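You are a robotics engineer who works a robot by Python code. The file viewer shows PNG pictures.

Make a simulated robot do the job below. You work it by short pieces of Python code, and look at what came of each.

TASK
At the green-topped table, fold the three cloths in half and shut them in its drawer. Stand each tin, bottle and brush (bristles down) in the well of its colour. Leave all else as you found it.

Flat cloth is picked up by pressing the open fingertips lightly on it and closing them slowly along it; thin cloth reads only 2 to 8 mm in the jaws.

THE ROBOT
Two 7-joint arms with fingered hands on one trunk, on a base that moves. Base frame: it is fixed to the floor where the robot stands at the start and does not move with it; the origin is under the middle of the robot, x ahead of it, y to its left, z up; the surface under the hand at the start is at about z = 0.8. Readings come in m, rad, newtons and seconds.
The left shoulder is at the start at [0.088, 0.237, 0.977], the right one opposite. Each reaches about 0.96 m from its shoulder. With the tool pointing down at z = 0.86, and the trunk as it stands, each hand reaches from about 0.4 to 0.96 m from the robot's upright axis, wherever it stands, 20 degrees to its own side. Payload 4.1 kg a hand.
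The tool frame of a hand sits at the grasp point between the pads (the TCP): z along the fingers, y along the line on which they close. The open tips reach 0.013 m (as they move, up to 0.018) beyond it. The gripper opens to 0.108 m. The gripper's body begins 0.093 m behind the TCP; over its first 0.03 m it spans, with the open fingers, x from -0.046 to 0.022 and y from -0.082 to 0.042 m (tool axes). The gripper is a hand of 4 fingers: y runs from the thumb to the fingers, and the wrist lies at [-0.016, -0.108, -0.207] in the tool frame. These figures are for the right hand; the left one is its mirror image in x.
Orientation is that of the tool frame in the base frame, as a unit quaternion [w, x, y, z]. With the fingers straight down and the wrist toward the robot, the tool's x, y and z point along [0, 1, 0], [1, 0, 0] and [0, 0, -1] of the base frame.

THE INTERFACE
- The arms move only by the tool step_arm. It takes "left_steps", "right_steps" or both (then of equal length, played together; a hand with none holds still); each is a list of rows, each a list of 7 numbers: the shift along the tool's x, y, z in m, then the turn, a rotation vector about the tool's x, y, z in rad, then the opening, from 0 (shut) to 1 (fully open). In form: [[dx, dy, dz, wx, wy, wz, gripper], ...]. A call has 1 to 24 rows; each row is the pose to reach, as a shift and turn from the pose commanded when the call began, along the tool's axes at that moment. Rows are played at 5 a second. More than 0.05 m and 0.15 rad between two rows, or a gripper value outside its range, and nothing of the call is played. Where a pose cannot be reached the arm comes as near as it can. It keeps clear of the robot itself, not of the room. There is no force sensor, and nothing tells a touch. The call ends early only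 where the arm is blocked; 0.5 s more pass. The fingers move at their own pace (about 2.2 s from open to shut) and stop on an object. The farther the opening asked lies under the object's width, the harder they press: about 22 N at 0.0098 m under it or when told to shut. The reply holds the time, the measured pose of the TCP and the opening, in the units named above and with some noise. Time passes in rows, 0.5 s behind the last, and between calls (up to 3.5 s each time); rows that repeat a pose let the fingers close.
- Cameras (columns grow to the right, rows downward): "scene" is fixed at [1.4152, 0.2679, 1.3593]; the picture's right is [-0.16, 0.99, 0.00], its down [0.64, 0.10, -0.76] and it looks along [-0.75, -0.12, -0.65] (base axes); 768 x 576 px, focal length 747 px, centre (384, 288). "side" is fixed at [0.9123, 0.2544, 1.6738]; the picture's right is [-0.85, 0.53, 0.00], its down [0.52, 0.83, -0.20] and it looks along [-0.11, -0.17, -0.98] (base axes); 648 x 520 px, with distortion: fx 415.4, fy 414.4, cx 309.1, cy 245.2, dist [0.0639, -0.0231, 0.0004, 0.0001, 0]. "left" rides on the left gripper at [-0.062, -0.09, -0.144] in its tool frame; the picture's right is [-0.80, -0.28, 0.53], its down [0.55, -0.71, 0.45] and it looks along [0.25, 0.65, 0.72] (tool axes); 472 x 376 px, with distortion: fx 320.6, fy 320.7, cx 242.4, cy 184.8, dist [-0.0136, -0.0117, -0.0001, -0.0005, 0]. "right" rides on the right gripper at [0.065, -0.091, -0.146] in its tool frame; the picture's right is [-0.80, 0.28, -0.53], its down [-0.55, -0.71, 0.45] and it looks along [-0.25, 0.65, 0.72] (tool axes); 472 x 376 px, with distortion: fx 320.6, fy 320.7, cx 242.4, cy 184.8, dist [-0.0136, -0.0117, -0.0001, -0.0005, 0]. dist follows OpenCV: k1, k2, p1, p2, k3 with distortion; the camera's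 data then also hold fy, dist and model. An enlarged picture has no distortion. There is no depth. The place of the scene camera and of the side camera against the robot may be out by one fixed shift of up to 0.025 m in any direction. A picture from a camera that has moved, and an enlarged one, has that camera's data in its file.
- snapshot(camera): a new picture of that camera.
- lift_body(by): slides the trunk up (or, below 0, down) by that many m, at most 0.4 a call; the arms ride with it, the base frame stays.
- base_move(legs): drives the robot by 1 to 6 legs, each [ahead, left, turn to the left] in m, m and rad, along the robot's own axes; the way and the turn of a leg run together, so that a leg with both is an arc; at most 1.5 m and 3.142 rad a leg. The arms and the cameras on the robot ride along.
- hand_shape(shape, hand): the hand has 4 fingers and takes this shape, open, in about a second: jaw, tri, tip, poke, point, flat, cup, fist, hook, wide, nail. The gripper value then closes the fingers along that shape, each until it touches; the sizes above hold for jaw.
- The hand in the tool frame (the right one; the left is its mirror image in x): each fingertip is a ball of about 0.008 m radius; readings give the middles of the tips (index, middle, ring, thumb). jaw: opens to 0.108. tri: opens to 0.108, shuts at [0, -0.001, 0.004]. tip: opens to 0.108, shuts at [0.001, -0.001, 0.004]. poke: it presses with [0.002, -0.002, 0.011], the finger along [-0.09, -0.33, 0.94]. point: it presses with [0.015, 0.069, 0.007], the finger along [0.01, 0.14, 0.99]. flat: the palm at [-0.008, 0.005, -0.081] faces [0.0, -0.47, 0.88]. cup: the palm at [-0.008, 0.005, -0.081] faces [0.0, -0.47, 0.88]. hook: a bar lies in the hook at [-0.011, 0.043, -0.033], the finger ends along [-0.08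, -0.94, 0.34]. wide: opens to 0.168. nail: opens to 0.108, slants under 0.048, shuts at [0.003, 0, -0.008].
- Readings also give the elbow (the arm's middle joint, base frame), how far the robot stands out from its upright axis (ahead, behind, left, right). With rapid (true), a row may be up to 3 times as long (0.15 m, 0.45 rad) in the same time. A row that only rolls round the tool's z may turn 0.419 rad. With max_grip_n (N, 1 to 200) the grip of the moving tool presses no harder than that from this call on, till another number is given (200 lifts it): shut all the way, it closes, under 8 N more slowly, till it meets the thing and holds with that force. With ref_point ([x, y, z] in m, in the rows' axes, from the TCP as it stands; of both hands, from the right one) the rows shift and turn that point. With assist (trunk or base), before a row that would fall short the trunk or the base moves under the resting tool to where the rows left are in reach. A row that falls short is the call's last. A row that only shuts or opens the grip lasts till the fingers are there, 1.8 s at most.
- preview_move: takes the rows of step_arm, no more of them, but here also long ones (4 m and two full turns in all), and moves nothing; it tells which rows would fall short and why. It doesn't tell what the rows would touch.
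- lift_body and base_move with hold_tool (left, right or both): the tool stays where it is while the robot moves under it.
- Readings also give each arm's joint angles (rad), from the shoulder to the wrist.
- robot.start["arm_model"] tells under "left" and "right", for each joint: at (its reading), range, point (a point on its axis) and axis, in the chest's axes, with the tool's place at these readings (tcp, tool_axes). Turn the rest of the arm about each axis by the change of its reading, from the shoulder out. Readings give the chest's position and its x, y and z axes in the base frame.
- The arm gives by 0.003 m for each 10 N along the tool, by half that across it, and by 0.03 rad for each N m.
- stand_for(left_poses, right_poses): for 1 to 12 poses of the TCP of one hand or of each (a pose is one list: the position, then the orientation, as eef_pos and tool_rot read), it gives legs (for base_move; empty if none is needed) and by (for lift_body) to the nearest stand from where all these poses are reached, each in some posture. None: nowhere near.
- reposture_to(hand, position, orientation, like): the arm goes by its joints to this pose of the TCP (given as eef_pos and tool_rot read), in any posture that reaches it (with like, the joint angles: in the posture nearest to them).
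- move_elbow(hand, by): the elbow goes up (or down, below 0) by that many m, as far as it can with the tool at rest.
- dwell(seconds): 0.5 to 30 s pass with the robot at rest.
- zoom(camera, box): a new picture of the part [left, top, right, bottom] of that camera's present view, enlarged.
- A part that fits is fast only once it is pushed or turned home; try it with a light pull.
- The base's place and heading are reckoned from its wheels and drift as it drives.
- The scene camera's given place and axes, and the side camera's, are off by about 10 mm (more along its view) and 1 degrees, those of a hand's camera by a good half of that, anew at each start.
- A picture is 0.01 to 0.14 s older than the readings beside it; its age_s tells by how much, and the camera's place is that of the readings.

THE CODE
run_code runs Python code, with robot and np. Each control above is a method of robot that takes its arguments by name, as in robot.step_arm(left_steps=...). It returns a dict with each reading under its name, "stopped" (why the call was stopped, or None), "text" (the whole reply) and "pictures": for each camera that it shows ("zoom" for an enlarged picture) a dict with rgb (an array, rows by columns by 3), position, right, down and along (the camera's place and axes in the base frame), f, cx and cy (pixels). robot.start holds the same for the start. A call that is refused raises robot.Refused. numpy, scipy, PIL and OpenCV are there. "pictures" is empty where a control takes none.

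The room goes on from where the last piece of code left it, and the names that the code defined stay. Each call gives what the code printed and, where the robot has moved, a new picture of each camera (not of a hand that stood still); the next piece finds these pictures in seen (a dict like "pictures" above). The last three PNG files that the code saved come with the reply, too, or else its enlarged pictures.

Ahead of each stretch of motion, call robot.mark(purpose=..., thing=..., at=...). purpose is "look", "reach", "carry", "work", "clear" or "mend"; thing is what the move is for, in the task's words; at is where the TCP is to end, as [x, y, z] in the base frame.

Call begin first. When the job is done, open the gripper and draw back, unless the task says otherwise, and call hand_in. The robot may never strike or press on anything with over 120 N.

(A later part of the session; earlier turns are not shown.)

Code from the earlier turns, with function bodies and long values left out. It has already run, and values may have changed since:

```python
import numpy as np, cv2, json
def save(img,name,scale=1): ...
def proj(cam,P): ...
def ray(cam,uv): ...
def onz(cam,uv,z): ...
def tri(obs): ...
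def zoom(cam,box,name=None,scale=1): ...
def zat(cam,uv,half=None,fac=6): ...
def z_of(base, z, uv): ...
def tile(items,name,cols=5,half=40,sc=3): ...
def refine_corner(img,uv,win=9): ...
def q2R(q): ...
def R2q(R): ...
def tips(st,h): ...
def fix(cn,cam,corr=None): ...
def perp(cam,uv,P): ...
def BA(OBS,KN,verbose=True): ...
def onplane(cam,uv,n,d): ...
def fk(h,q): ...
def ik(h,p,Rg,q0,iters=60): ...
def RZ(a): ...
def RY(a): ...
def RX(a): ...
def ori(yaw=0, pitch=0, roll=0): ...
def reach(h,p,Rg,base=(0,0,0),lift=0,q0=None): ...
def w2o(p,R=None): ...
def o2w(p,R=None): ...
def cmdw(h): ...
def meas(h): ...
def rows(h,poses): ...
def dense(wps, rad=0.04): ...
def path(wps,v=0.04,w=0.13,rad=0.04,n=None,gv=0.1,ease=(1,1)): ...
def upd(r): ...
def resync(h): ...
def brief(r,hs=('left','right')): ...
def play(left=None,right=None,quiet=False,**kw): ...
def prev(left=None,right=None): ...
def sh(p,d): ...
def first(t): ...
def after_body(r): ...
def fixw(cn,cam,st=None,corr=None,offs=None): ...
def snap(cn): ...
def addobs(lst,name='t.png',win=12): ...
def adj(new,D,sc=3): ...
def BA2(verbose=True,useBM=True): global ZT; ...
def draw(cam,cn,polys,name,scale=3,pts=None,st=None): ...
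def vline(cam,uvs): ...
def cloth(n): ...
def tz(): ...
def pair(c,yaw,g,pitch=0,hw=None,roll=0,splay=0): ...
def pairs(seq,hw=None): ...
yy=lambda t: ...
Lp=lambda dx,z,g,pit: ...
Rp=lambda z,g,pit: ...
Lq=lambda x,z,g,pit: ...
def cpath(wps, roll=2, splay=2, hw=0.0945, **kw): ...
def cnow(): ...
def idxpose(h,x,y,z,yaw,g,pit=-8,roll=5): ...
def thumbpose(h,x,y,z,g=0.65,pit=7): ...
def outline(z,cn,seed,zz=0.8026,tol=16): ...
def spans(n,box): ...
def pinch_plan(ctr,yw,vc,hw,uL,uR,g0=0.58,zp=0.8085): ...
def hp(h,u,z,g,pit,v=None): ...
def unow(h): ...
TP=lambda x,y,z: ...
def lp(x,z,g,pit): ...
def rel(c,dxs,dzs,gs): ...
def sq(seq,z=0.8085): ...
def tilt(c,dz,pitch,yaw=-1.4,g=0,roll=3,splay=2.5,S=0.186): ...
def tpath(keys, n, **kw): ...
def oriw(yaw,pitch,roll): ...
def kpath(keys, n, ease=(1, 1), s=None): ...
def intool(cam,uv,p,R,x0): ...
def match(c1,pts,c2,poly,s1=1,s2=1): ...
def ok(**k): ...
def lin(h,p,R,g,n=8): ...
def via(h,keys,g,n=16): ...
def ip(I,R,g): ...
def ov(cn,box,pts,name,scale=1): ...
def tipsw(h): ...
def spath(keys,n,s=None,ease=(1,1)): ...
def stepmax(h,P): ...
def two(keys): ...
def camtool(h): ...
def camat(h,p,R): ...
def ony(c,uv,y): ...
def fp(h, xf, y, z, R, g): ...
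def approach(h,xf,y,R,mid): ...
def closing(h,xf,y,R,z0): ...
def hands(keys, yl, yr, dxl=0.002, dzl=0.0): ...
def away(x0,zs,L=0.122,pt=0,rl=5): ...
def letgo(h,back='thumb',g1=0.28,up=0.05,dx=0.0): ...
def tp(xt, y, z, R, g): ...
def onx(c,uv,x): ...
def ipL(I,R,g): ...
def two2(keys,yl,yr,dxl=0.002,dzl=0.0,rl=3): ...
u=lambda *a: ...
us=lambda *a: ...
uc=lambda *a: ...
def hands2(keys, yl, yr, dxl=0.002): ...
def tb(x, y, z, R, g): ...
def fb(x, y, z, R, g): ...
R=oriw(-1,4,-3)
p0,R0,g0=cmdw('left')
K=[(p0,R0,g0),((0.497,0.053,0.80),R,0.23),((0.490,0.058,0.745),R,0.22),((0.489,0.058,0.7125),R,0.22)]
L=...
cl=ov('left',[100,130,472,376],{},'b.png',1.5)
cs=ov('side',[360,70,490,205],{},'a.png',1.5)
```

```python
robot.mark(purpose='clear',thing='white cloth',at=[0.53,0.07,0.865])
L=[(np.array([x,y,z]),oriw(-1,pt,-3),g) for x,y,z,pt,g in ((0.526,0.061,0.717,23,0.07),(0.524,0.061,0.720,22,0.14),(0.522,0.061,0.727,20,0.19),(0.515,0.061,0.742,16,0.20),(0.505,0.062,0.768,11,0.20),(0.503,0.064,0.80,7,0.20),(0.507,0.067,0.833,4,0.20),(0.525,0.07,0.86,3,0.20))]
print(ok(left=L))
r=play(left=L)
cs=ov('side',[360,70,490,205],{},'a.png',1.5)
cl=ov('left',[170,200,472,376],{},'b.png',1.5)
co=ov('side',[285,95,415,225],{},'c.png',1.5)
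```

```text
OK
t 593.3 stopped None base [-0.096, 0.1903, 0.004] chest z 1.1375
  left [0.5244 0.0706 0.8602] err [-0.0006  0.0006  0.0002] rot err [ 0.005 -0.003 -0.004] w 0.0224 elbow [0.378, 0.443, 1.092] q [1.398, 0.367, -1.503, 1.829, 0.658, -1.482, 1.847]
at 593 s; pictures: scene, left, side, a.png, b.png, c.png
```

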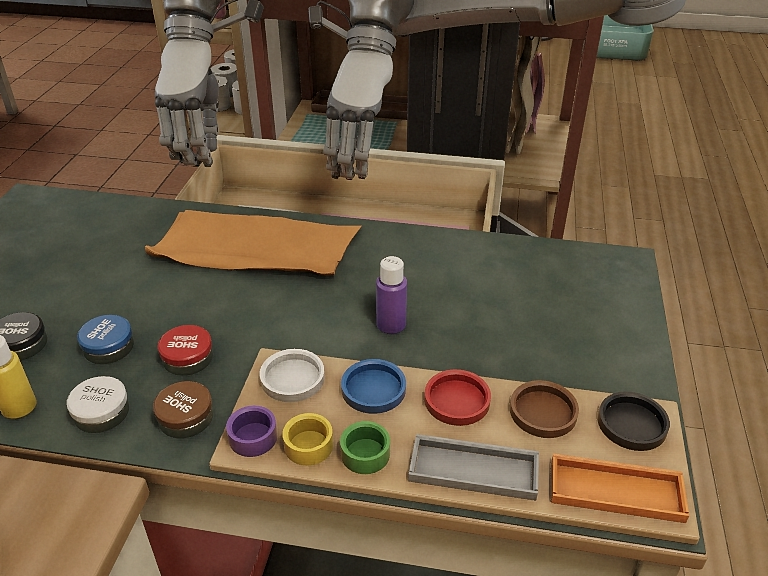

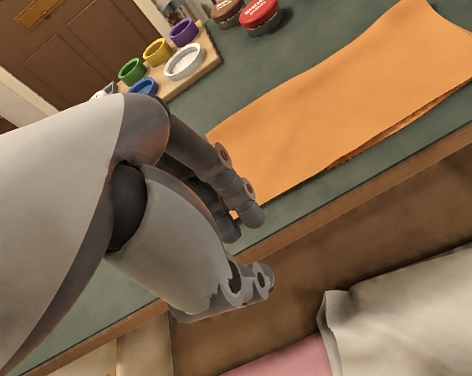

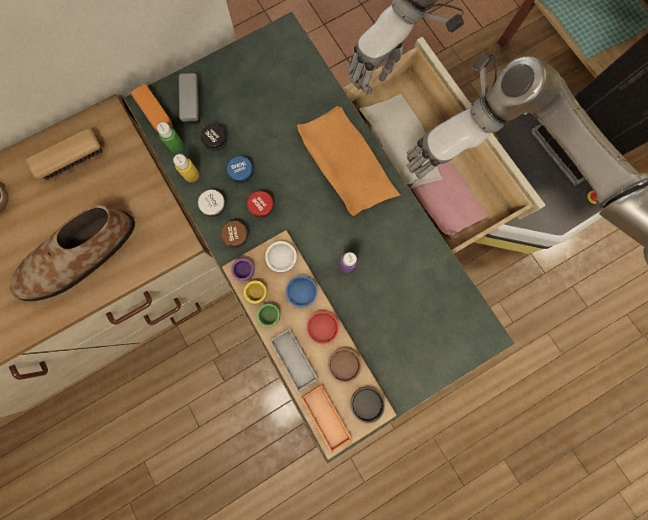

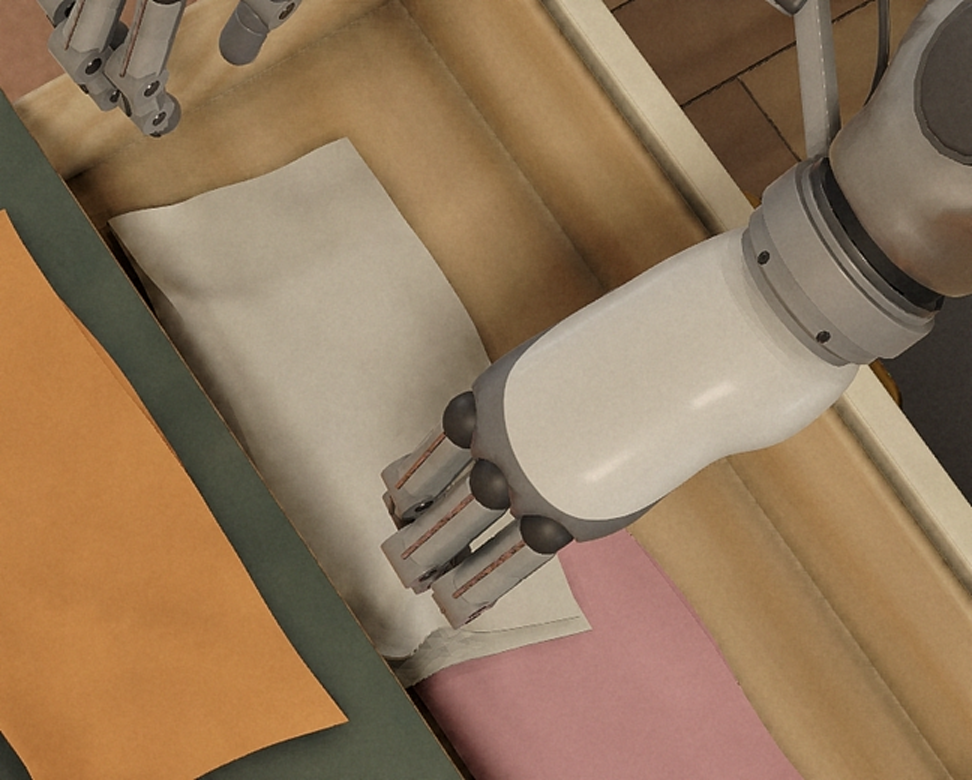

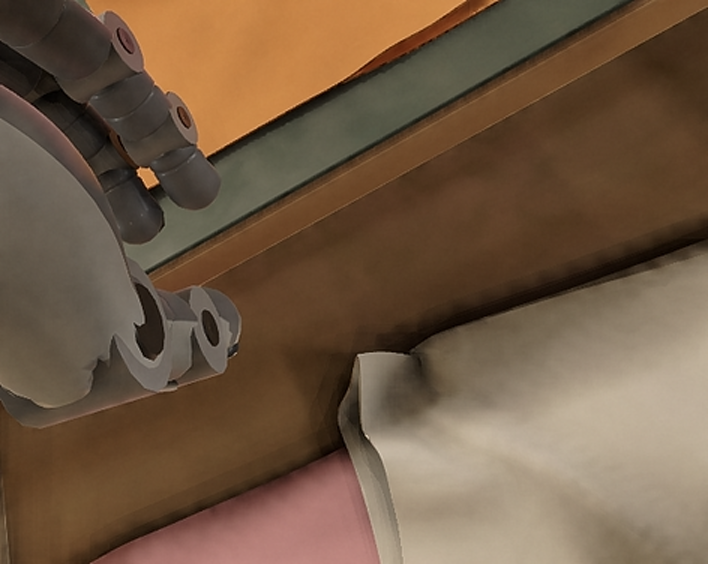

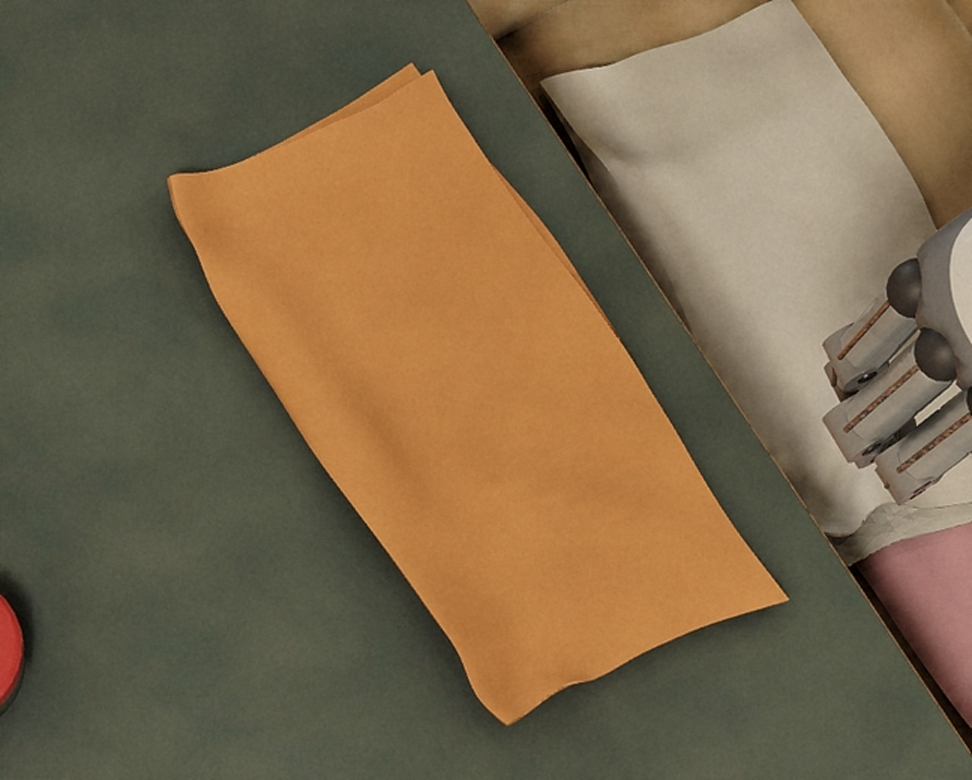

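```python
cc=ov('scene',[135,190,375,290],{},'b.png',1.3)
print('foldR',tri([(co,us(168,177)),(cc,uc(44,399))]))
print('foldL',tri([(co,us(507,725)),(cc,uc(828,515))]))
print('topR',tri([(co,us(432,70)),(cc,uc(211,250))]))
print('underR',tri([(co,us(411,63)),(cc,uc(185,259))]))
print('topL',tri([(co,us(789,600)),(cc,uc(941,316))]))
poly=[(42,420),(90,435),(130,440),(200,470),(300,490),(400,497),(500,491),(620,493),(720,497),(770,514),(828,515)]
match(co,[(175,210),(190,240),(215,295),(260,370),(320,460),(390,550),(440,625),(462,660),(478,695)],cc,poly,1.5,1.3)
c1=ov('scene',[135,225,225,280],{},'a.png',1.3)
c2=ov('scene',[280,230,370,285],{},'b.png',1.3)
c3=ov('right',[0,0,320,220],{},'c.png',1.5)
```

```text
foldR (array([ 0.7014, -0.1519,  0.8227]), [0.00016537733676595114, 0.00016537733676595282])
foldL (array([0.7075, 0.0922, 0.8124]), [0.000236382907307273, 0.0002363829073072732])
topR (array([ 0.5865, -0.145 ,  0.8033]), [4.918090970993328e-05, 4.9180909710011483e-05])
underR (array([ 0.5913, -0.1524,  0.8021]), [0.00011717012071540423, 0.0001171701207151732])
topL (array([0.5921, 0.1058, 0.807 ]), [0.0003899824917912433, 0.0003899824917911829])
(175, 210) [ 0.7041 -0.1429  0.8139] 0.0003
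(190, 240) [ 0.7056 -0.1297  0.8135] 0.0002
(215, 295) [ 0.7082 -0.1076  0.8087] 0.0003
(260, 370) [ 0.7086 -0.075   0.8033] 0.0002
(320, 460) [ 0.7092 -0.0322  0.8057] 0.0005
(390, 550) [0.7073 0.0134 0.8112] 0.0006
(440, 625) [0.7082 0.0477 0.8147] 0.0005
(462, 660) [0.7087 0.0634 0.815 ] 0.0
(478, 695) [0.7105 0.0771 0.813 ] 0.0001
at 593 s; pictures: a.png, b.png, c.png
```

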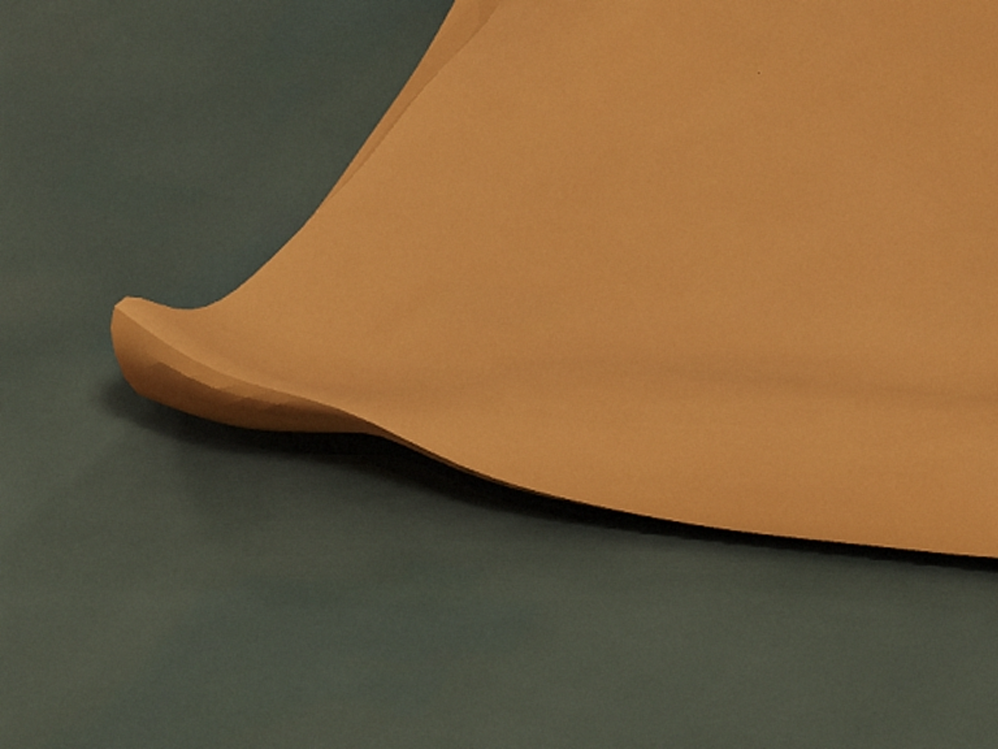

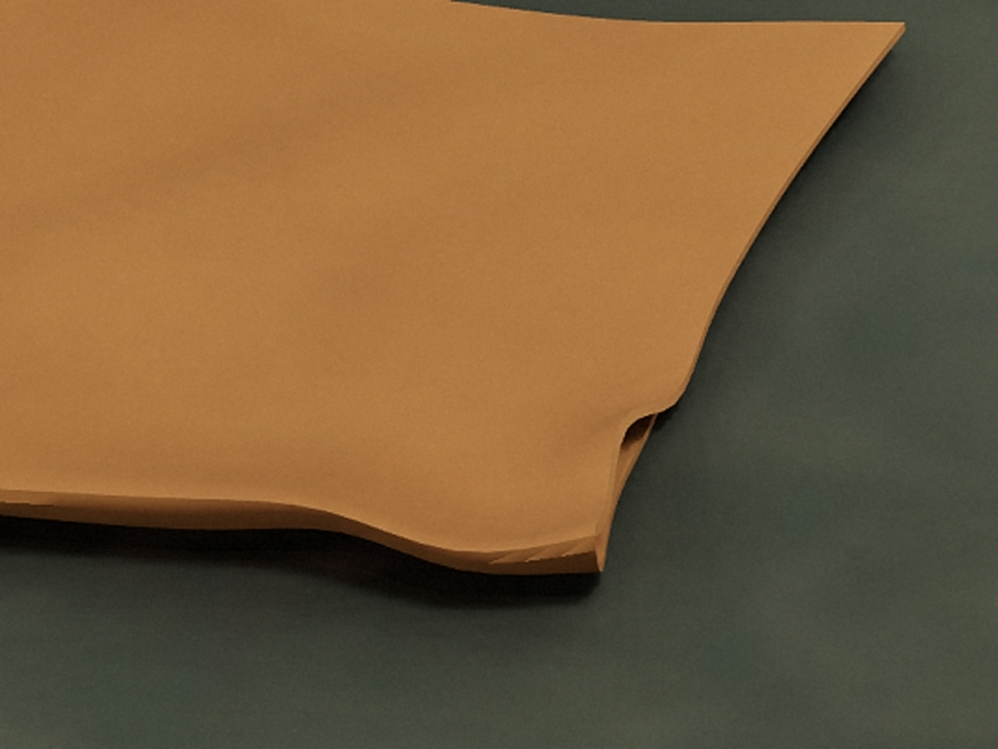

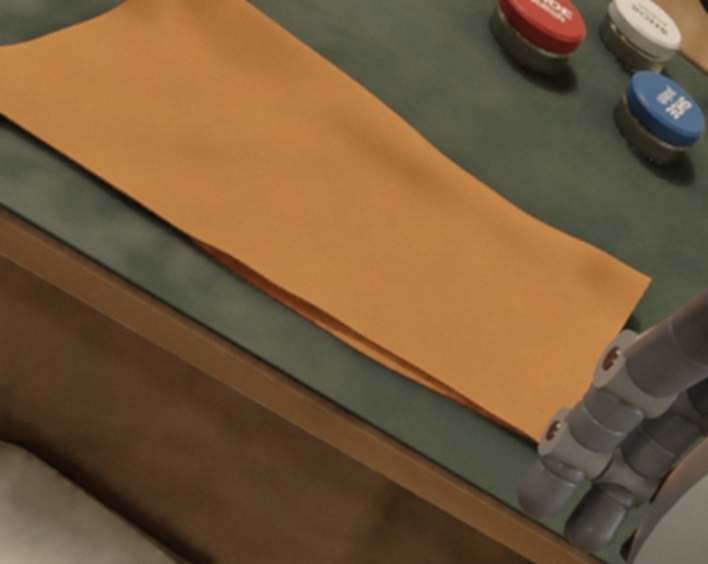

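```python
robot.mark(purpose='reach',thing='orange cloth',at=[0.70,-0.031,0.815])
RH={'left':oriw(-1,-2,-3),'right':oriw(-1,-2,3)}
XT={'left':0.687,'right':0.6835};YY={'left':0.066,'right':-0.127};ZT=0.8132
P={}
for h in XT:
    p0,R0,g0=cmdw(h)
    e=tb(XT[h],YY[h],ZT,RH[h],0.21)
    m=(p0+e[0])/2;m[2]=0.868
    K=[(p0,R0,g0),(m,RH[h],0.21),(e[0]+[-0.004,0,0.03],RH[h],0.21),e]
    P[h]=spath(K,10,s=[0,1.2,2.4,3.3])
    print(h,e[0],stepmax(h,P[h]))
t=prev(**P);print(t[:500])
if t.startswith('every'):
    r=play(**P)
    print(tipsw('left'));print(tipsw('right'))
    cl=ov('left',[170,150,400,376],{},'b.png',1.2)
    cr=ov('right',[70,150,300,376],{},'c.png',1.2)
    cs=ov('side',[360,70,490,205],{},'a.png',1.5)
```

```text
left [0.707  0.0658 0.8155] (np.float64(0.036), 0.032)
right [ 0.7035 -0.1275  0.8155] (np.float64(0.038), 0.014)
every row is in reach
left fingertips at the last pose, as now bent (base frame): [[0.725, 0.062, 0.811], [0.725, 0.081, 0.811], [0.727, 0.099, 0.814], [0.688, 0.072, 0.813]]
right fingertips at the last pose, as now bent (base frame): [[0.726, -0.116, 0.812], [0.726, -0.134, 0.81], [0.725, -0.152, 0.814], [0.684, -0.125, 0.814]]
t 596.4 stopped None base [-0.096, 0.1903, 0.004] chest z 1.1391
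  left [0.707  0.0665 0.8161] err [0.     0.0007 0.0006] rot err [ 0.002 -0.004 -0.004] w 0.0224 elbow [0.367, 0.347, 1.077] q [1.422, 0.112, -1.466, 0.913, 0.915, -1.026, 1.309]
  right [ 0.7028 -0.1289  0.8161] err [-0.0007 -0.0014  0.0006] rot err [ 0.003 -0.002 -0.001] w 0.023 elbow [0.324, -0.252, 1.187] q [1.494, 0.967, -1.957, 1.059, -1.316, 0.473, -2.698]
[[0.725  0.0575 0.8113]
 [0.7249 0.0759 0.8109]
 [0.7272 0.0943 0.8138]
 [0.6876 0.0681 0.814 ]]
[[ 0.7218 -0.121   0.8128]
 [ 0.723  -0.1391  0.8099]
 [ 0.7218 -0.1566  0.8137]
 [ 0.6826 -0.1292  0.8135]]
at 596 s; pictures: scene, right, left, side, b.png, c.png, a.png
```

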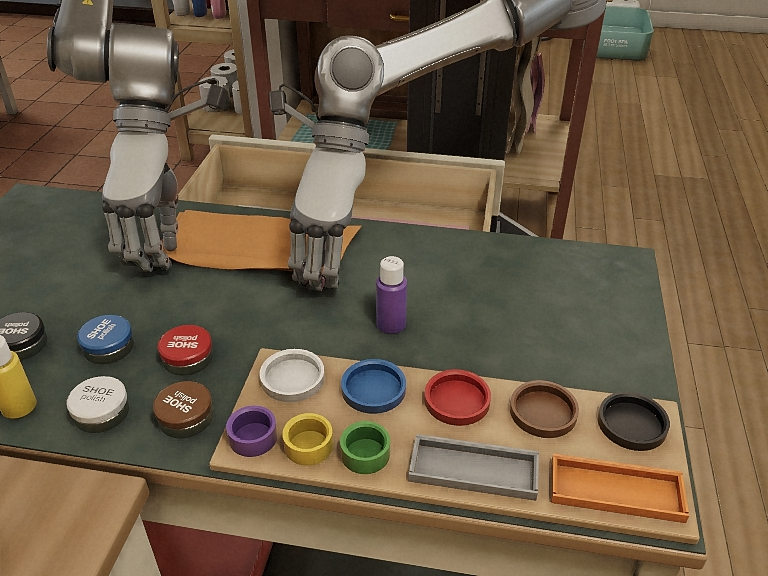

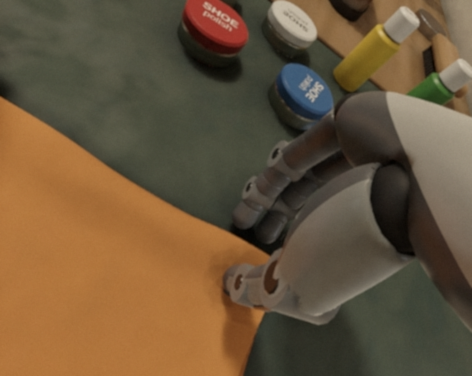

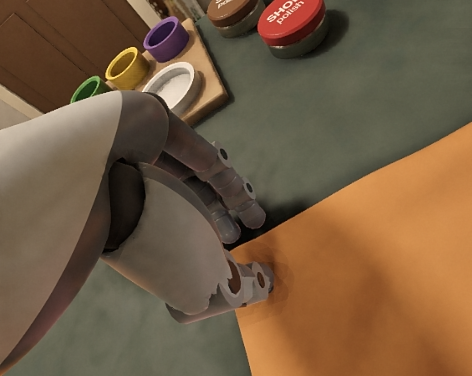

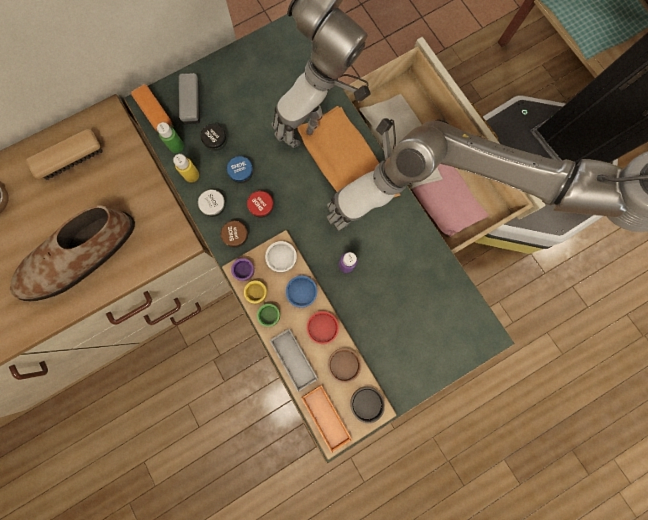

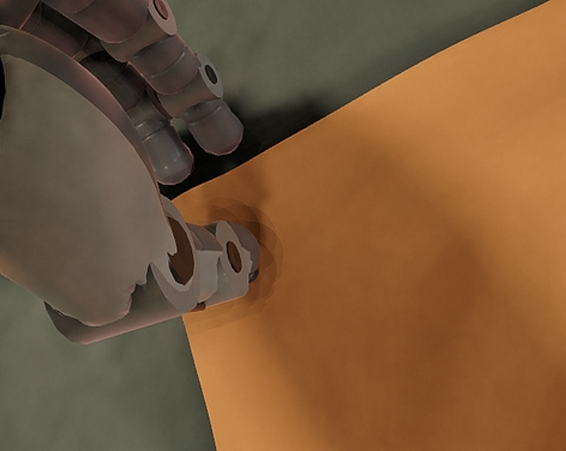

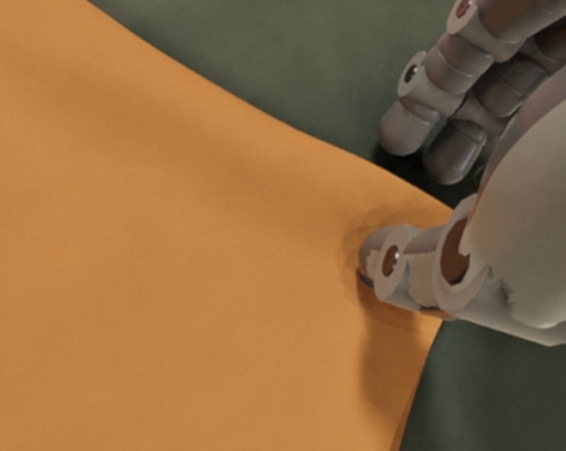

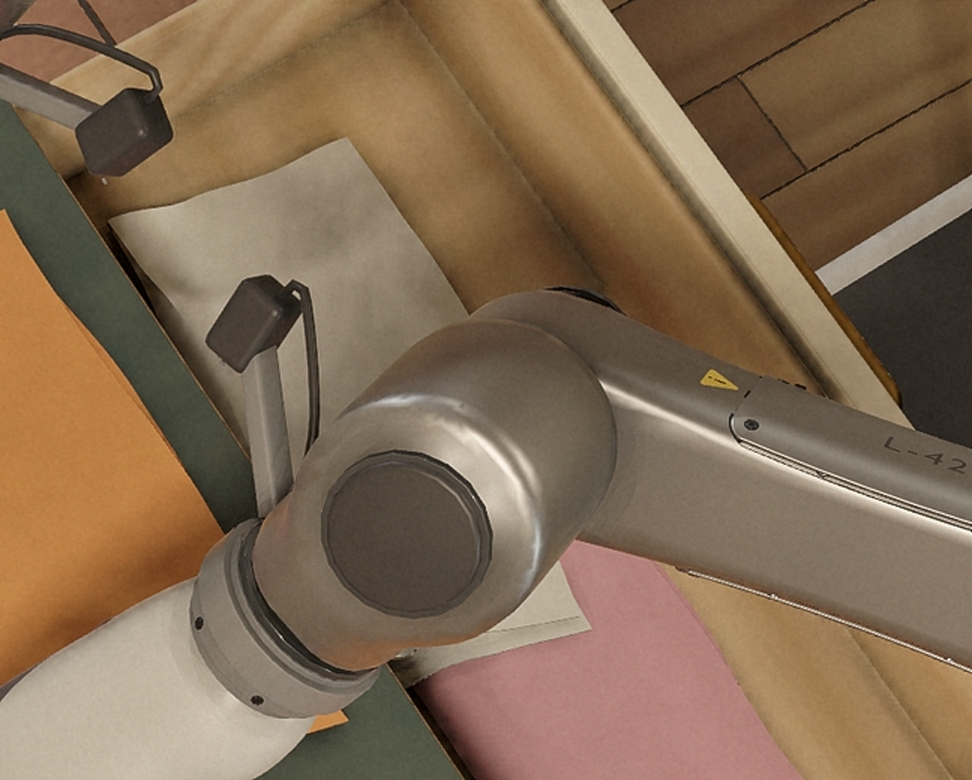

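```python
P={h:[tb(XT[h]+0.003*(1-g/0.21),YY[h],ZT-0.0007,RH[h],g) for g in (0.18,0.14,0.10,0.06,0.025,0,0)] for h in XT}
for h in XT:
    p,R,_=P[h][-1]
    P[h]+=[(p+[dx,0,dz],R,0) for dx,dz in ((0,0.004),(-0.002,0.013),(-0.005,0.025),(-0.009,0.036))]
r=play(**P)
```

```text
t 599.5 stopped None base [-0.096, 0.1903, 0.004] chest z 1.1377
  left [0.6893 0.0665 0.8519] err [-0.0008  0.0005  0.0007] rot err [ 0.    -0.003 -0.004] w 0.0042 elbow [0.376, 0.372, 1.101] q [1.464, 0.194, -1.457, 1.093, 0.922, -1.112, 1.382]
  right [ 0.6859 -0.1289  0.8524] err [-0.0007 -0.0016  0.0012] rot err [ 0.002 -0.003 -0.001] w 0.0038 elbow [0.311, -0.263, 1.223] q [1.597, 1.031, -2.019, 1.178, -1.339, 0.489, -2.628]
at 600 s; pictures: scene, right, left, side
```

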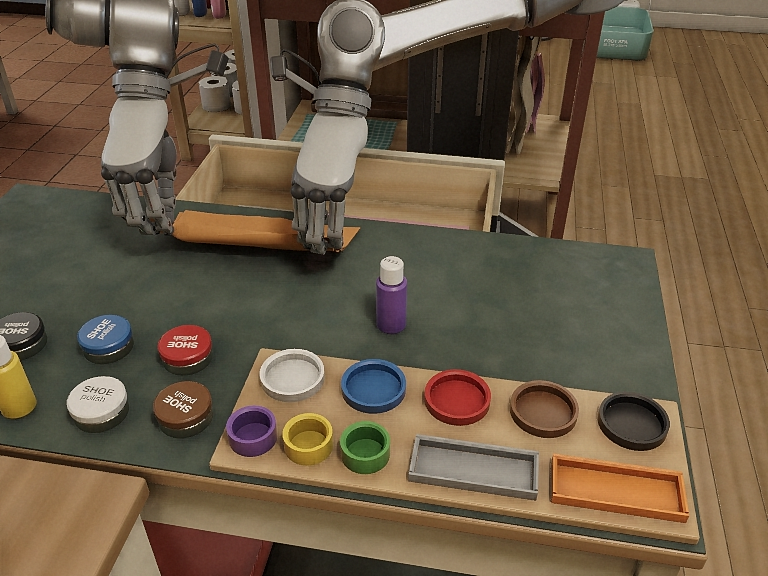

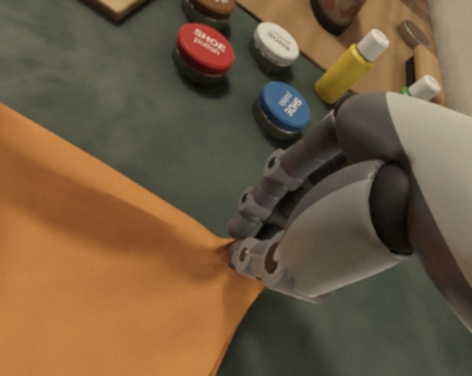

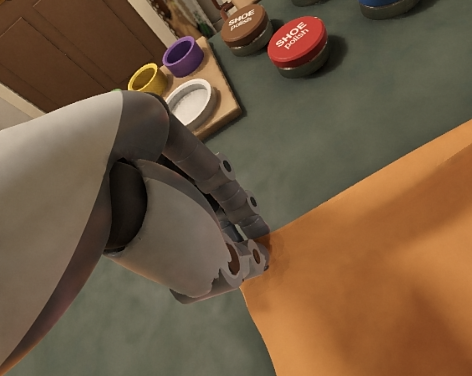

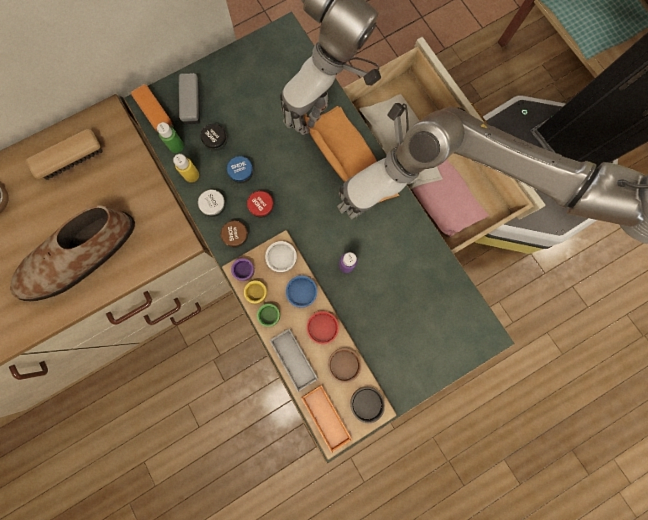

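```python
robot.mark(purpose='carry',thing='orange cloth',at=[0.52,0.105,0.722])
yl,yr=0.066,-0.1275;dyF=0.136
keys=[(0.662,0.90,0,-1,4,0,0),(0.62,0.947,0.008,0,5,0,0),(0.52,0.942,0.06,0,5,0,0),(0.41,0.895,0.122,0,5,0,0),(0.357,0.832,dyF,0,5,0,0)]
KL,KR=hands2(keys,yl,yr)
s=[0,0.055,0.12,0.23,0.36,0.45]
P1=dict(left=spath(KL,18,s=s),right=spath(KR,18,s=s))
print(ok(**P1),stepmax('left',P1['left']))
if ok(**P1)=='OK':
    r=play(**P1)
    cc=ov('scene',[280,90,500,240],{},'a.png',1.3)
    cs=ov('side',[375,70,545,235],{},'c.png',1.5)
```

```text
OK (np.float64(0.031), 0.013)
t 604.8 stopped None base [-0.096, 0.1903, 0.004] chest z 1.138
  left [0.3573 0.2035 0.8312] err [-0.0017  0.0015 -0.0008] rot err [ 0.001 -0.002 -0.002] w 0.0029 elbow [0.341, 0.568, 1.05] q [1.196, 0.648, -1.637, 2.477, 0.44, -1.728, 2.096]
  right [0.3541 0.0086 0.8312] err [-0.0009  0.0001 -0.0008] rot err [ 0.002  0.002 -0.002] w 0.0038 elbow [0.297, -0.271, 1.254] q [1.681, 1.089, -1.962, 2.464, -2.532, 1.162, -1.04]
at 605 s; pictures: scene, right, left, side, a.png, c.png
```

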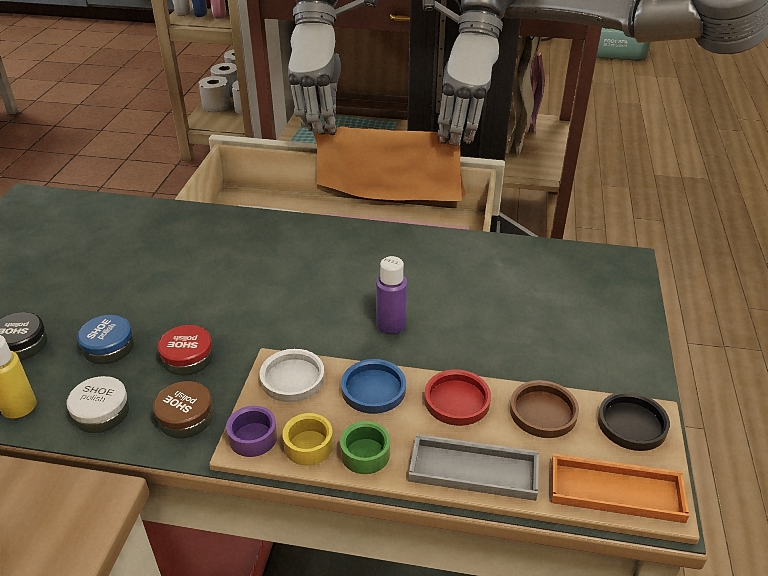

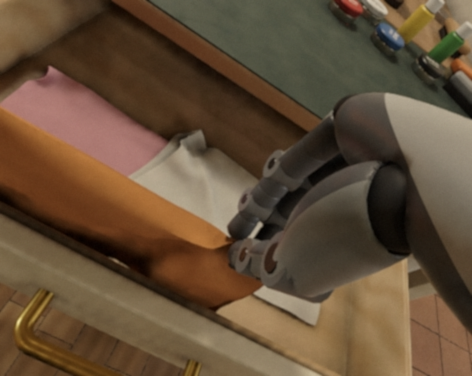

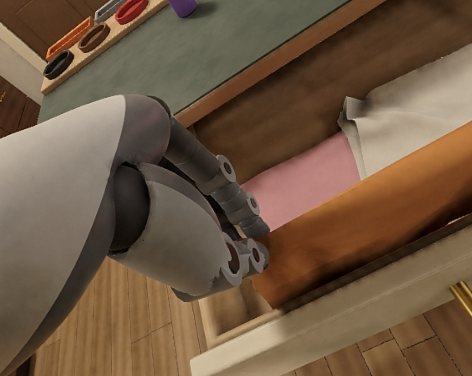

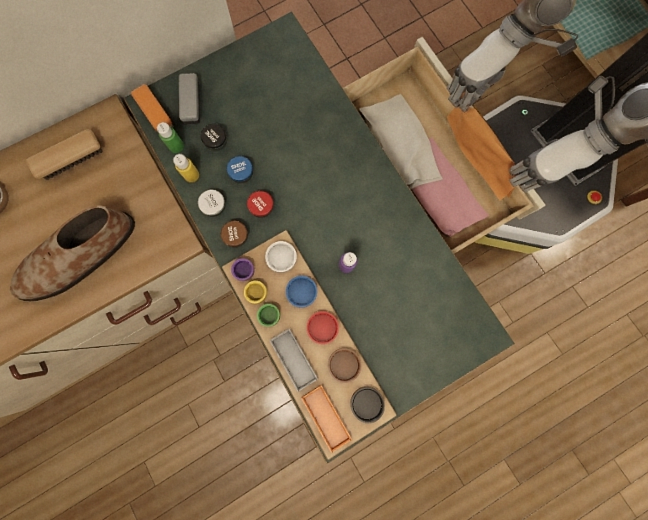

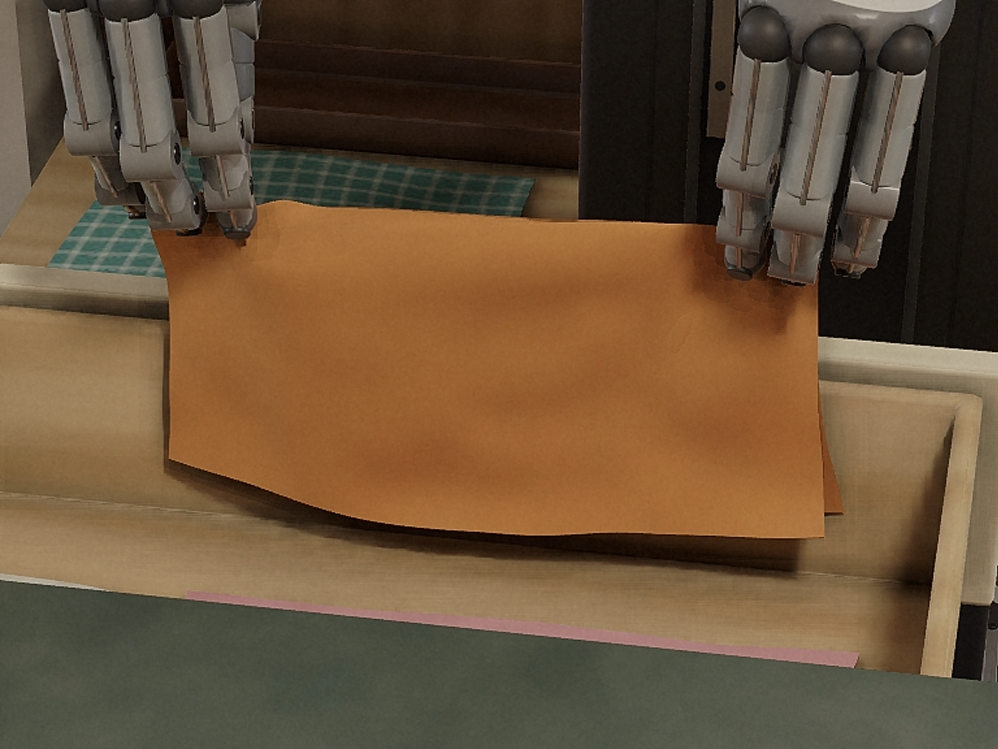

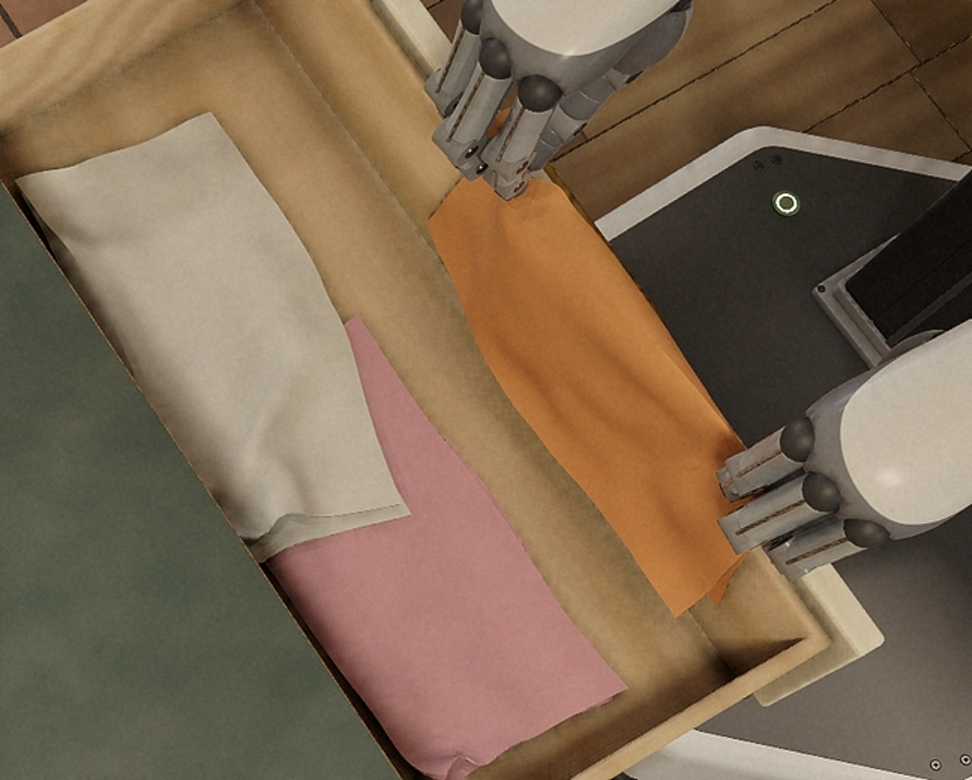

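```python
print('R far',tri([(cs,us(428,219)),(cc,uc(169,458))]))
print('L far',tri([(cs,us(676,618)),(cc,uc(823,537))]))
print('L near',tri([(cs,us(718,605)),(cc,uc(842,513))]))
match(cc,[(350,517),(500,533),(680,534)],cs,[(450,280),(485,360),(520,415),(580,490),(630,560),(676,618)],1.3,1.5)
for n,q in (('wR',(210,113)),('wL',(411,515)),('wLtop',(402,504))): print(n,onz(cs,us(*q),0.694))
```

```text
R far (array([ 0.3424, -0.0184,  0.7136]), [0.0007569665804682448, 0.0007569665804681609])
L far (array([0.3679, 0.2297, 0.7191]), [0.00022948427072634785, 0.0002294842707263589])
L near (array([0.3426, 0.2353, 0.7142]), [0.0004077775118880014, 0.0004077775118879601])
(350, 517) [0.3565 0.0535 0.7033] 0.0008
(500, 533) [0.3615 0.1112 0.7051] 0.0002
(680, 534) [0.3658 0.1777 0.7139] 0.0001
wR [[ 0.3957 -0.1405  0.694 ]]
wL [[0.4381 0.1096 0.694 ]]
wLtop [[0.4386 0.102  0.694 ]]
at 605 s; pictures: none, as the robot has not moved
```

```python
keys2=[(0.357,0.832,dyF,0,5,0,0),(0.41,0.800,dyF,1,5,0,-0.002),(0.442,0.781,dyF,4,5,0,-0.002),(0.482,0.755,dyF,10,4,0,-0.002),(0.521,0.724,dyF,16,4,0,-0.003)]
KL,KR=hands2(keys2,yl,yr)
s=[0,0.062,0.10,0.148,0.20]
P2=dict(left=spath(KL[1:],13,s=s),right=spath(KR[1:],13,s=s))
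print(ok(**P2))
if ok(**P2)=='OK':
    r=play(**P2)
    cs=ov('side',[375,100,525,250],{},'c.png',1.5)
```

```text
right hand would fall short: row 11, 12, 13 (row 11: joint 5 at its end (1 is at the shoulder); short by 0.005 m and 0.017 rad; another posture of the
at 605 s; pictures: scene, side
```

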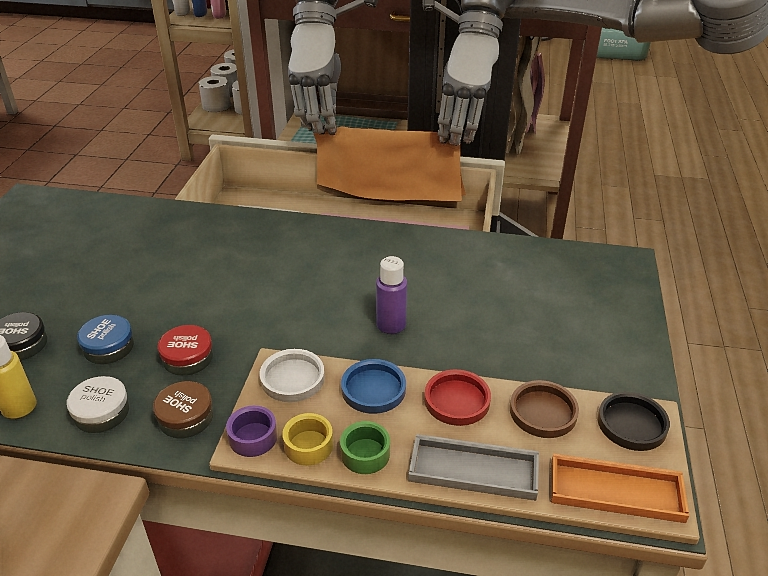

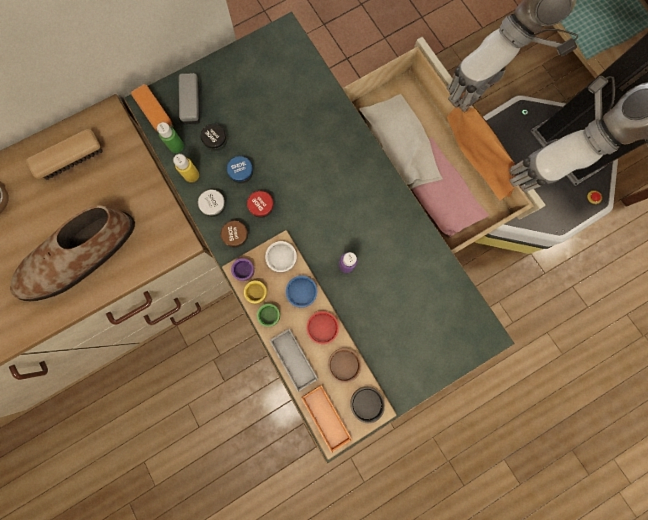

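```python
KR=[((x,yr+dyF,z),oriw(yw,pt,rl),0) for x,z,yw,pt,rl in ((0.355,0.832,-1,0,5),(0.408,0.800,-1,0.5,5),(0.440,0.781,-2,2,5),(0.478,0.755,-3,5,5),(0.515,0.724,-4,8,5))]
P2['right']=spath(KR,13,s=s)
print(ok(**P2))
if ok(**P2)=='OK':
    r=play(**P2)
    cs=ov('side',[375,100,525,250],{},'c.png',1.5)
```

```text
OK
t 608.1 stopped None base [-0.096, 0.1903, 0.004] chest z 1.1394
  left [0.5222 0.2035 0.7201] err [-0.0008  0.0015 -0.0009] rot err [0.    0.001 0.004] w 0.0032 elbow [0.325, 0.557, 0.997] q [1.077, 0.576, -1.749, 1.862, 0.017, -1.333, 2.021]
  right [0.5149 0.0087 0.7234] err [-0.0001  0.0002 -0.0006] rot err [-0.005  0.001  0.002] w 0.0038 elbow [0.338, -0.23, 1.168] q [1.463, 0.887, -1.958, 1.925, -2.763, 0.97, -1.038]
at 608 s; pictures: scene, right, left, side, c.png
```

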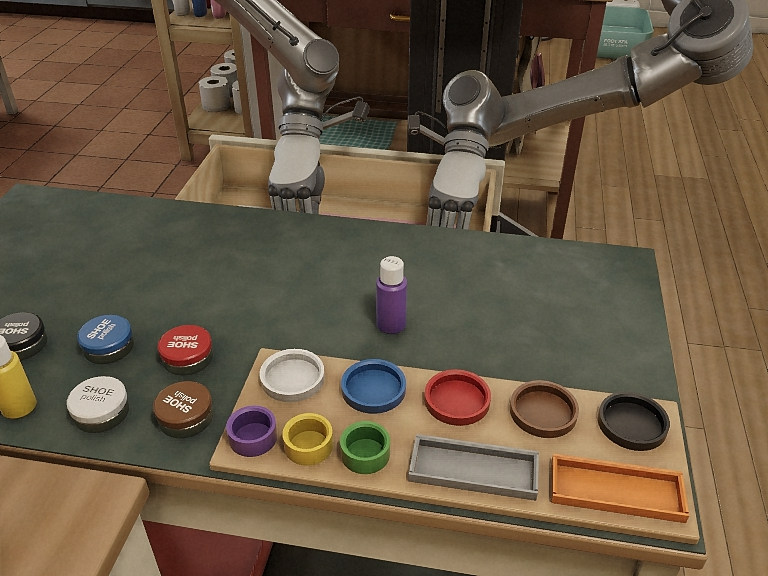

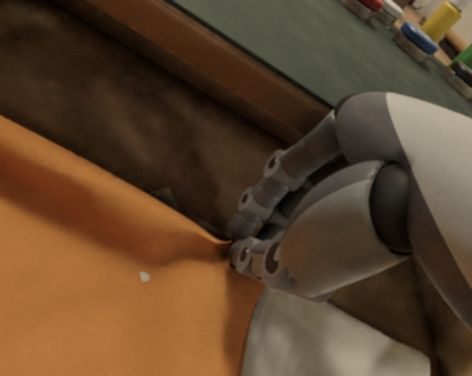

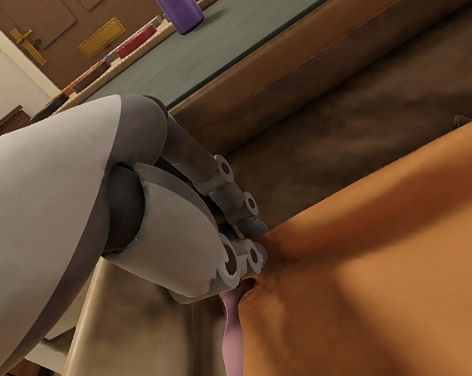

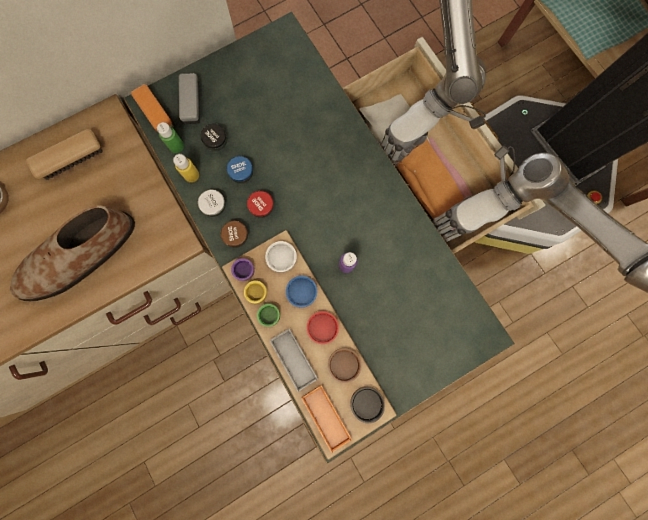

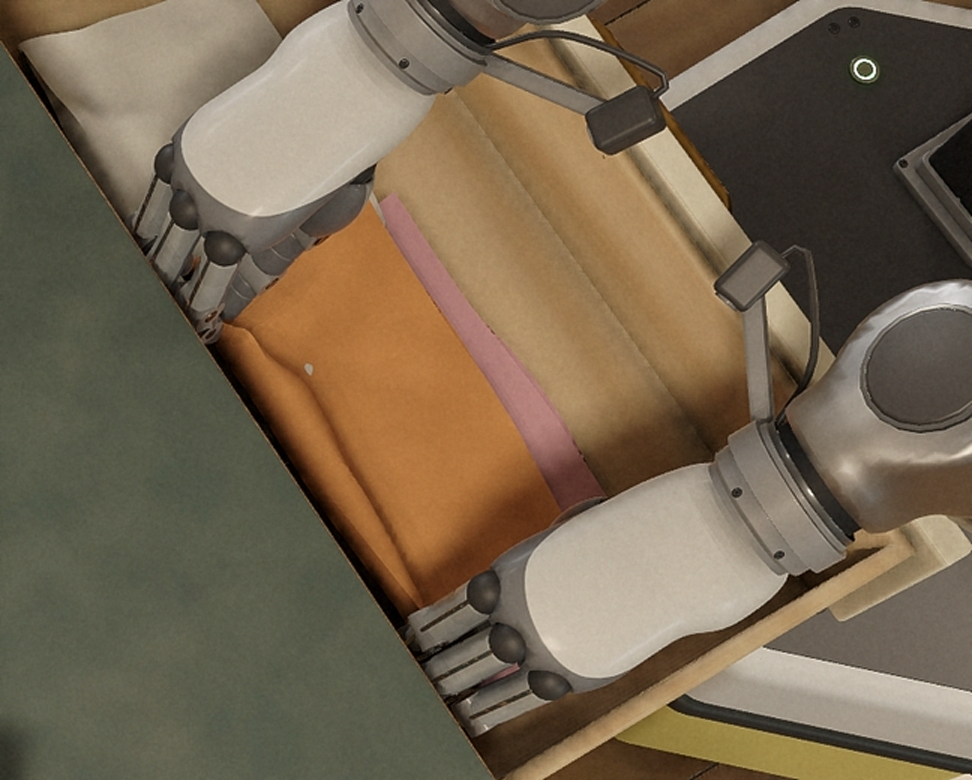

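```python
robot.mark(purpose='clear',thing='orange cloth',at=[0.44,0.105,0.85])
P={}
for h,(yw,pt0,rl) in (('left',(-1,16,-4)),('right',(-4,8,5))):
    p,R,_=cmdw(h)
    L=[(p-R[:,1]*0.054*g*0.5+[dx,0,z],R,g) for g,z,dx in ((0.08,0,0),(0.16,0.002,0),(0.22,0.006,0.0),(0.25,0.016,0.0),(0.25,0.035,-0.006),(0.22,0.065,-0.02),(0.18,0.098,-0.042),(0.12,0.122,-0.07))]
    P[h]=L
print(ok(**P))
if ok(**P)=='OK':
    r=play(**P)
    cs=ov('side',[355,85,515,245],{},'a.png',1.5)
    cl=ov('left',[170,130,472,376],{},'b.png',1.5)
    cr=ov('right',[0,130,330,376],{},'c.png',1.5)
```

```text
OK
t 610.2 stopped None base [-0.096, 0.1903, 0.004] chest z 1.1378
  left [0.4481 0.2038 0.8425] err [-0.0018  0.0018  0.0004] rot err [-0.001 -0.004  0.002] w 0.0182 elbow [0.34, 0.57, 1.05] q [1.199, 0.653, -1.679, 2.293, 0.161, -1.672, 2.009]
  right [0.4414 0.0085 0.8454] err [-0.0004 -0.0003 -0.0002] rot err [-0.002 -0.002 -0.003] w 0.0157 elbow [0.3, -0.265, 1.257] q [1.689, 1.073, -1.934, 2.302, -2.585, 1.138, -1.059]
at 610 s; pictures: scene, right, left, side, a.png, b.png, c.png
```

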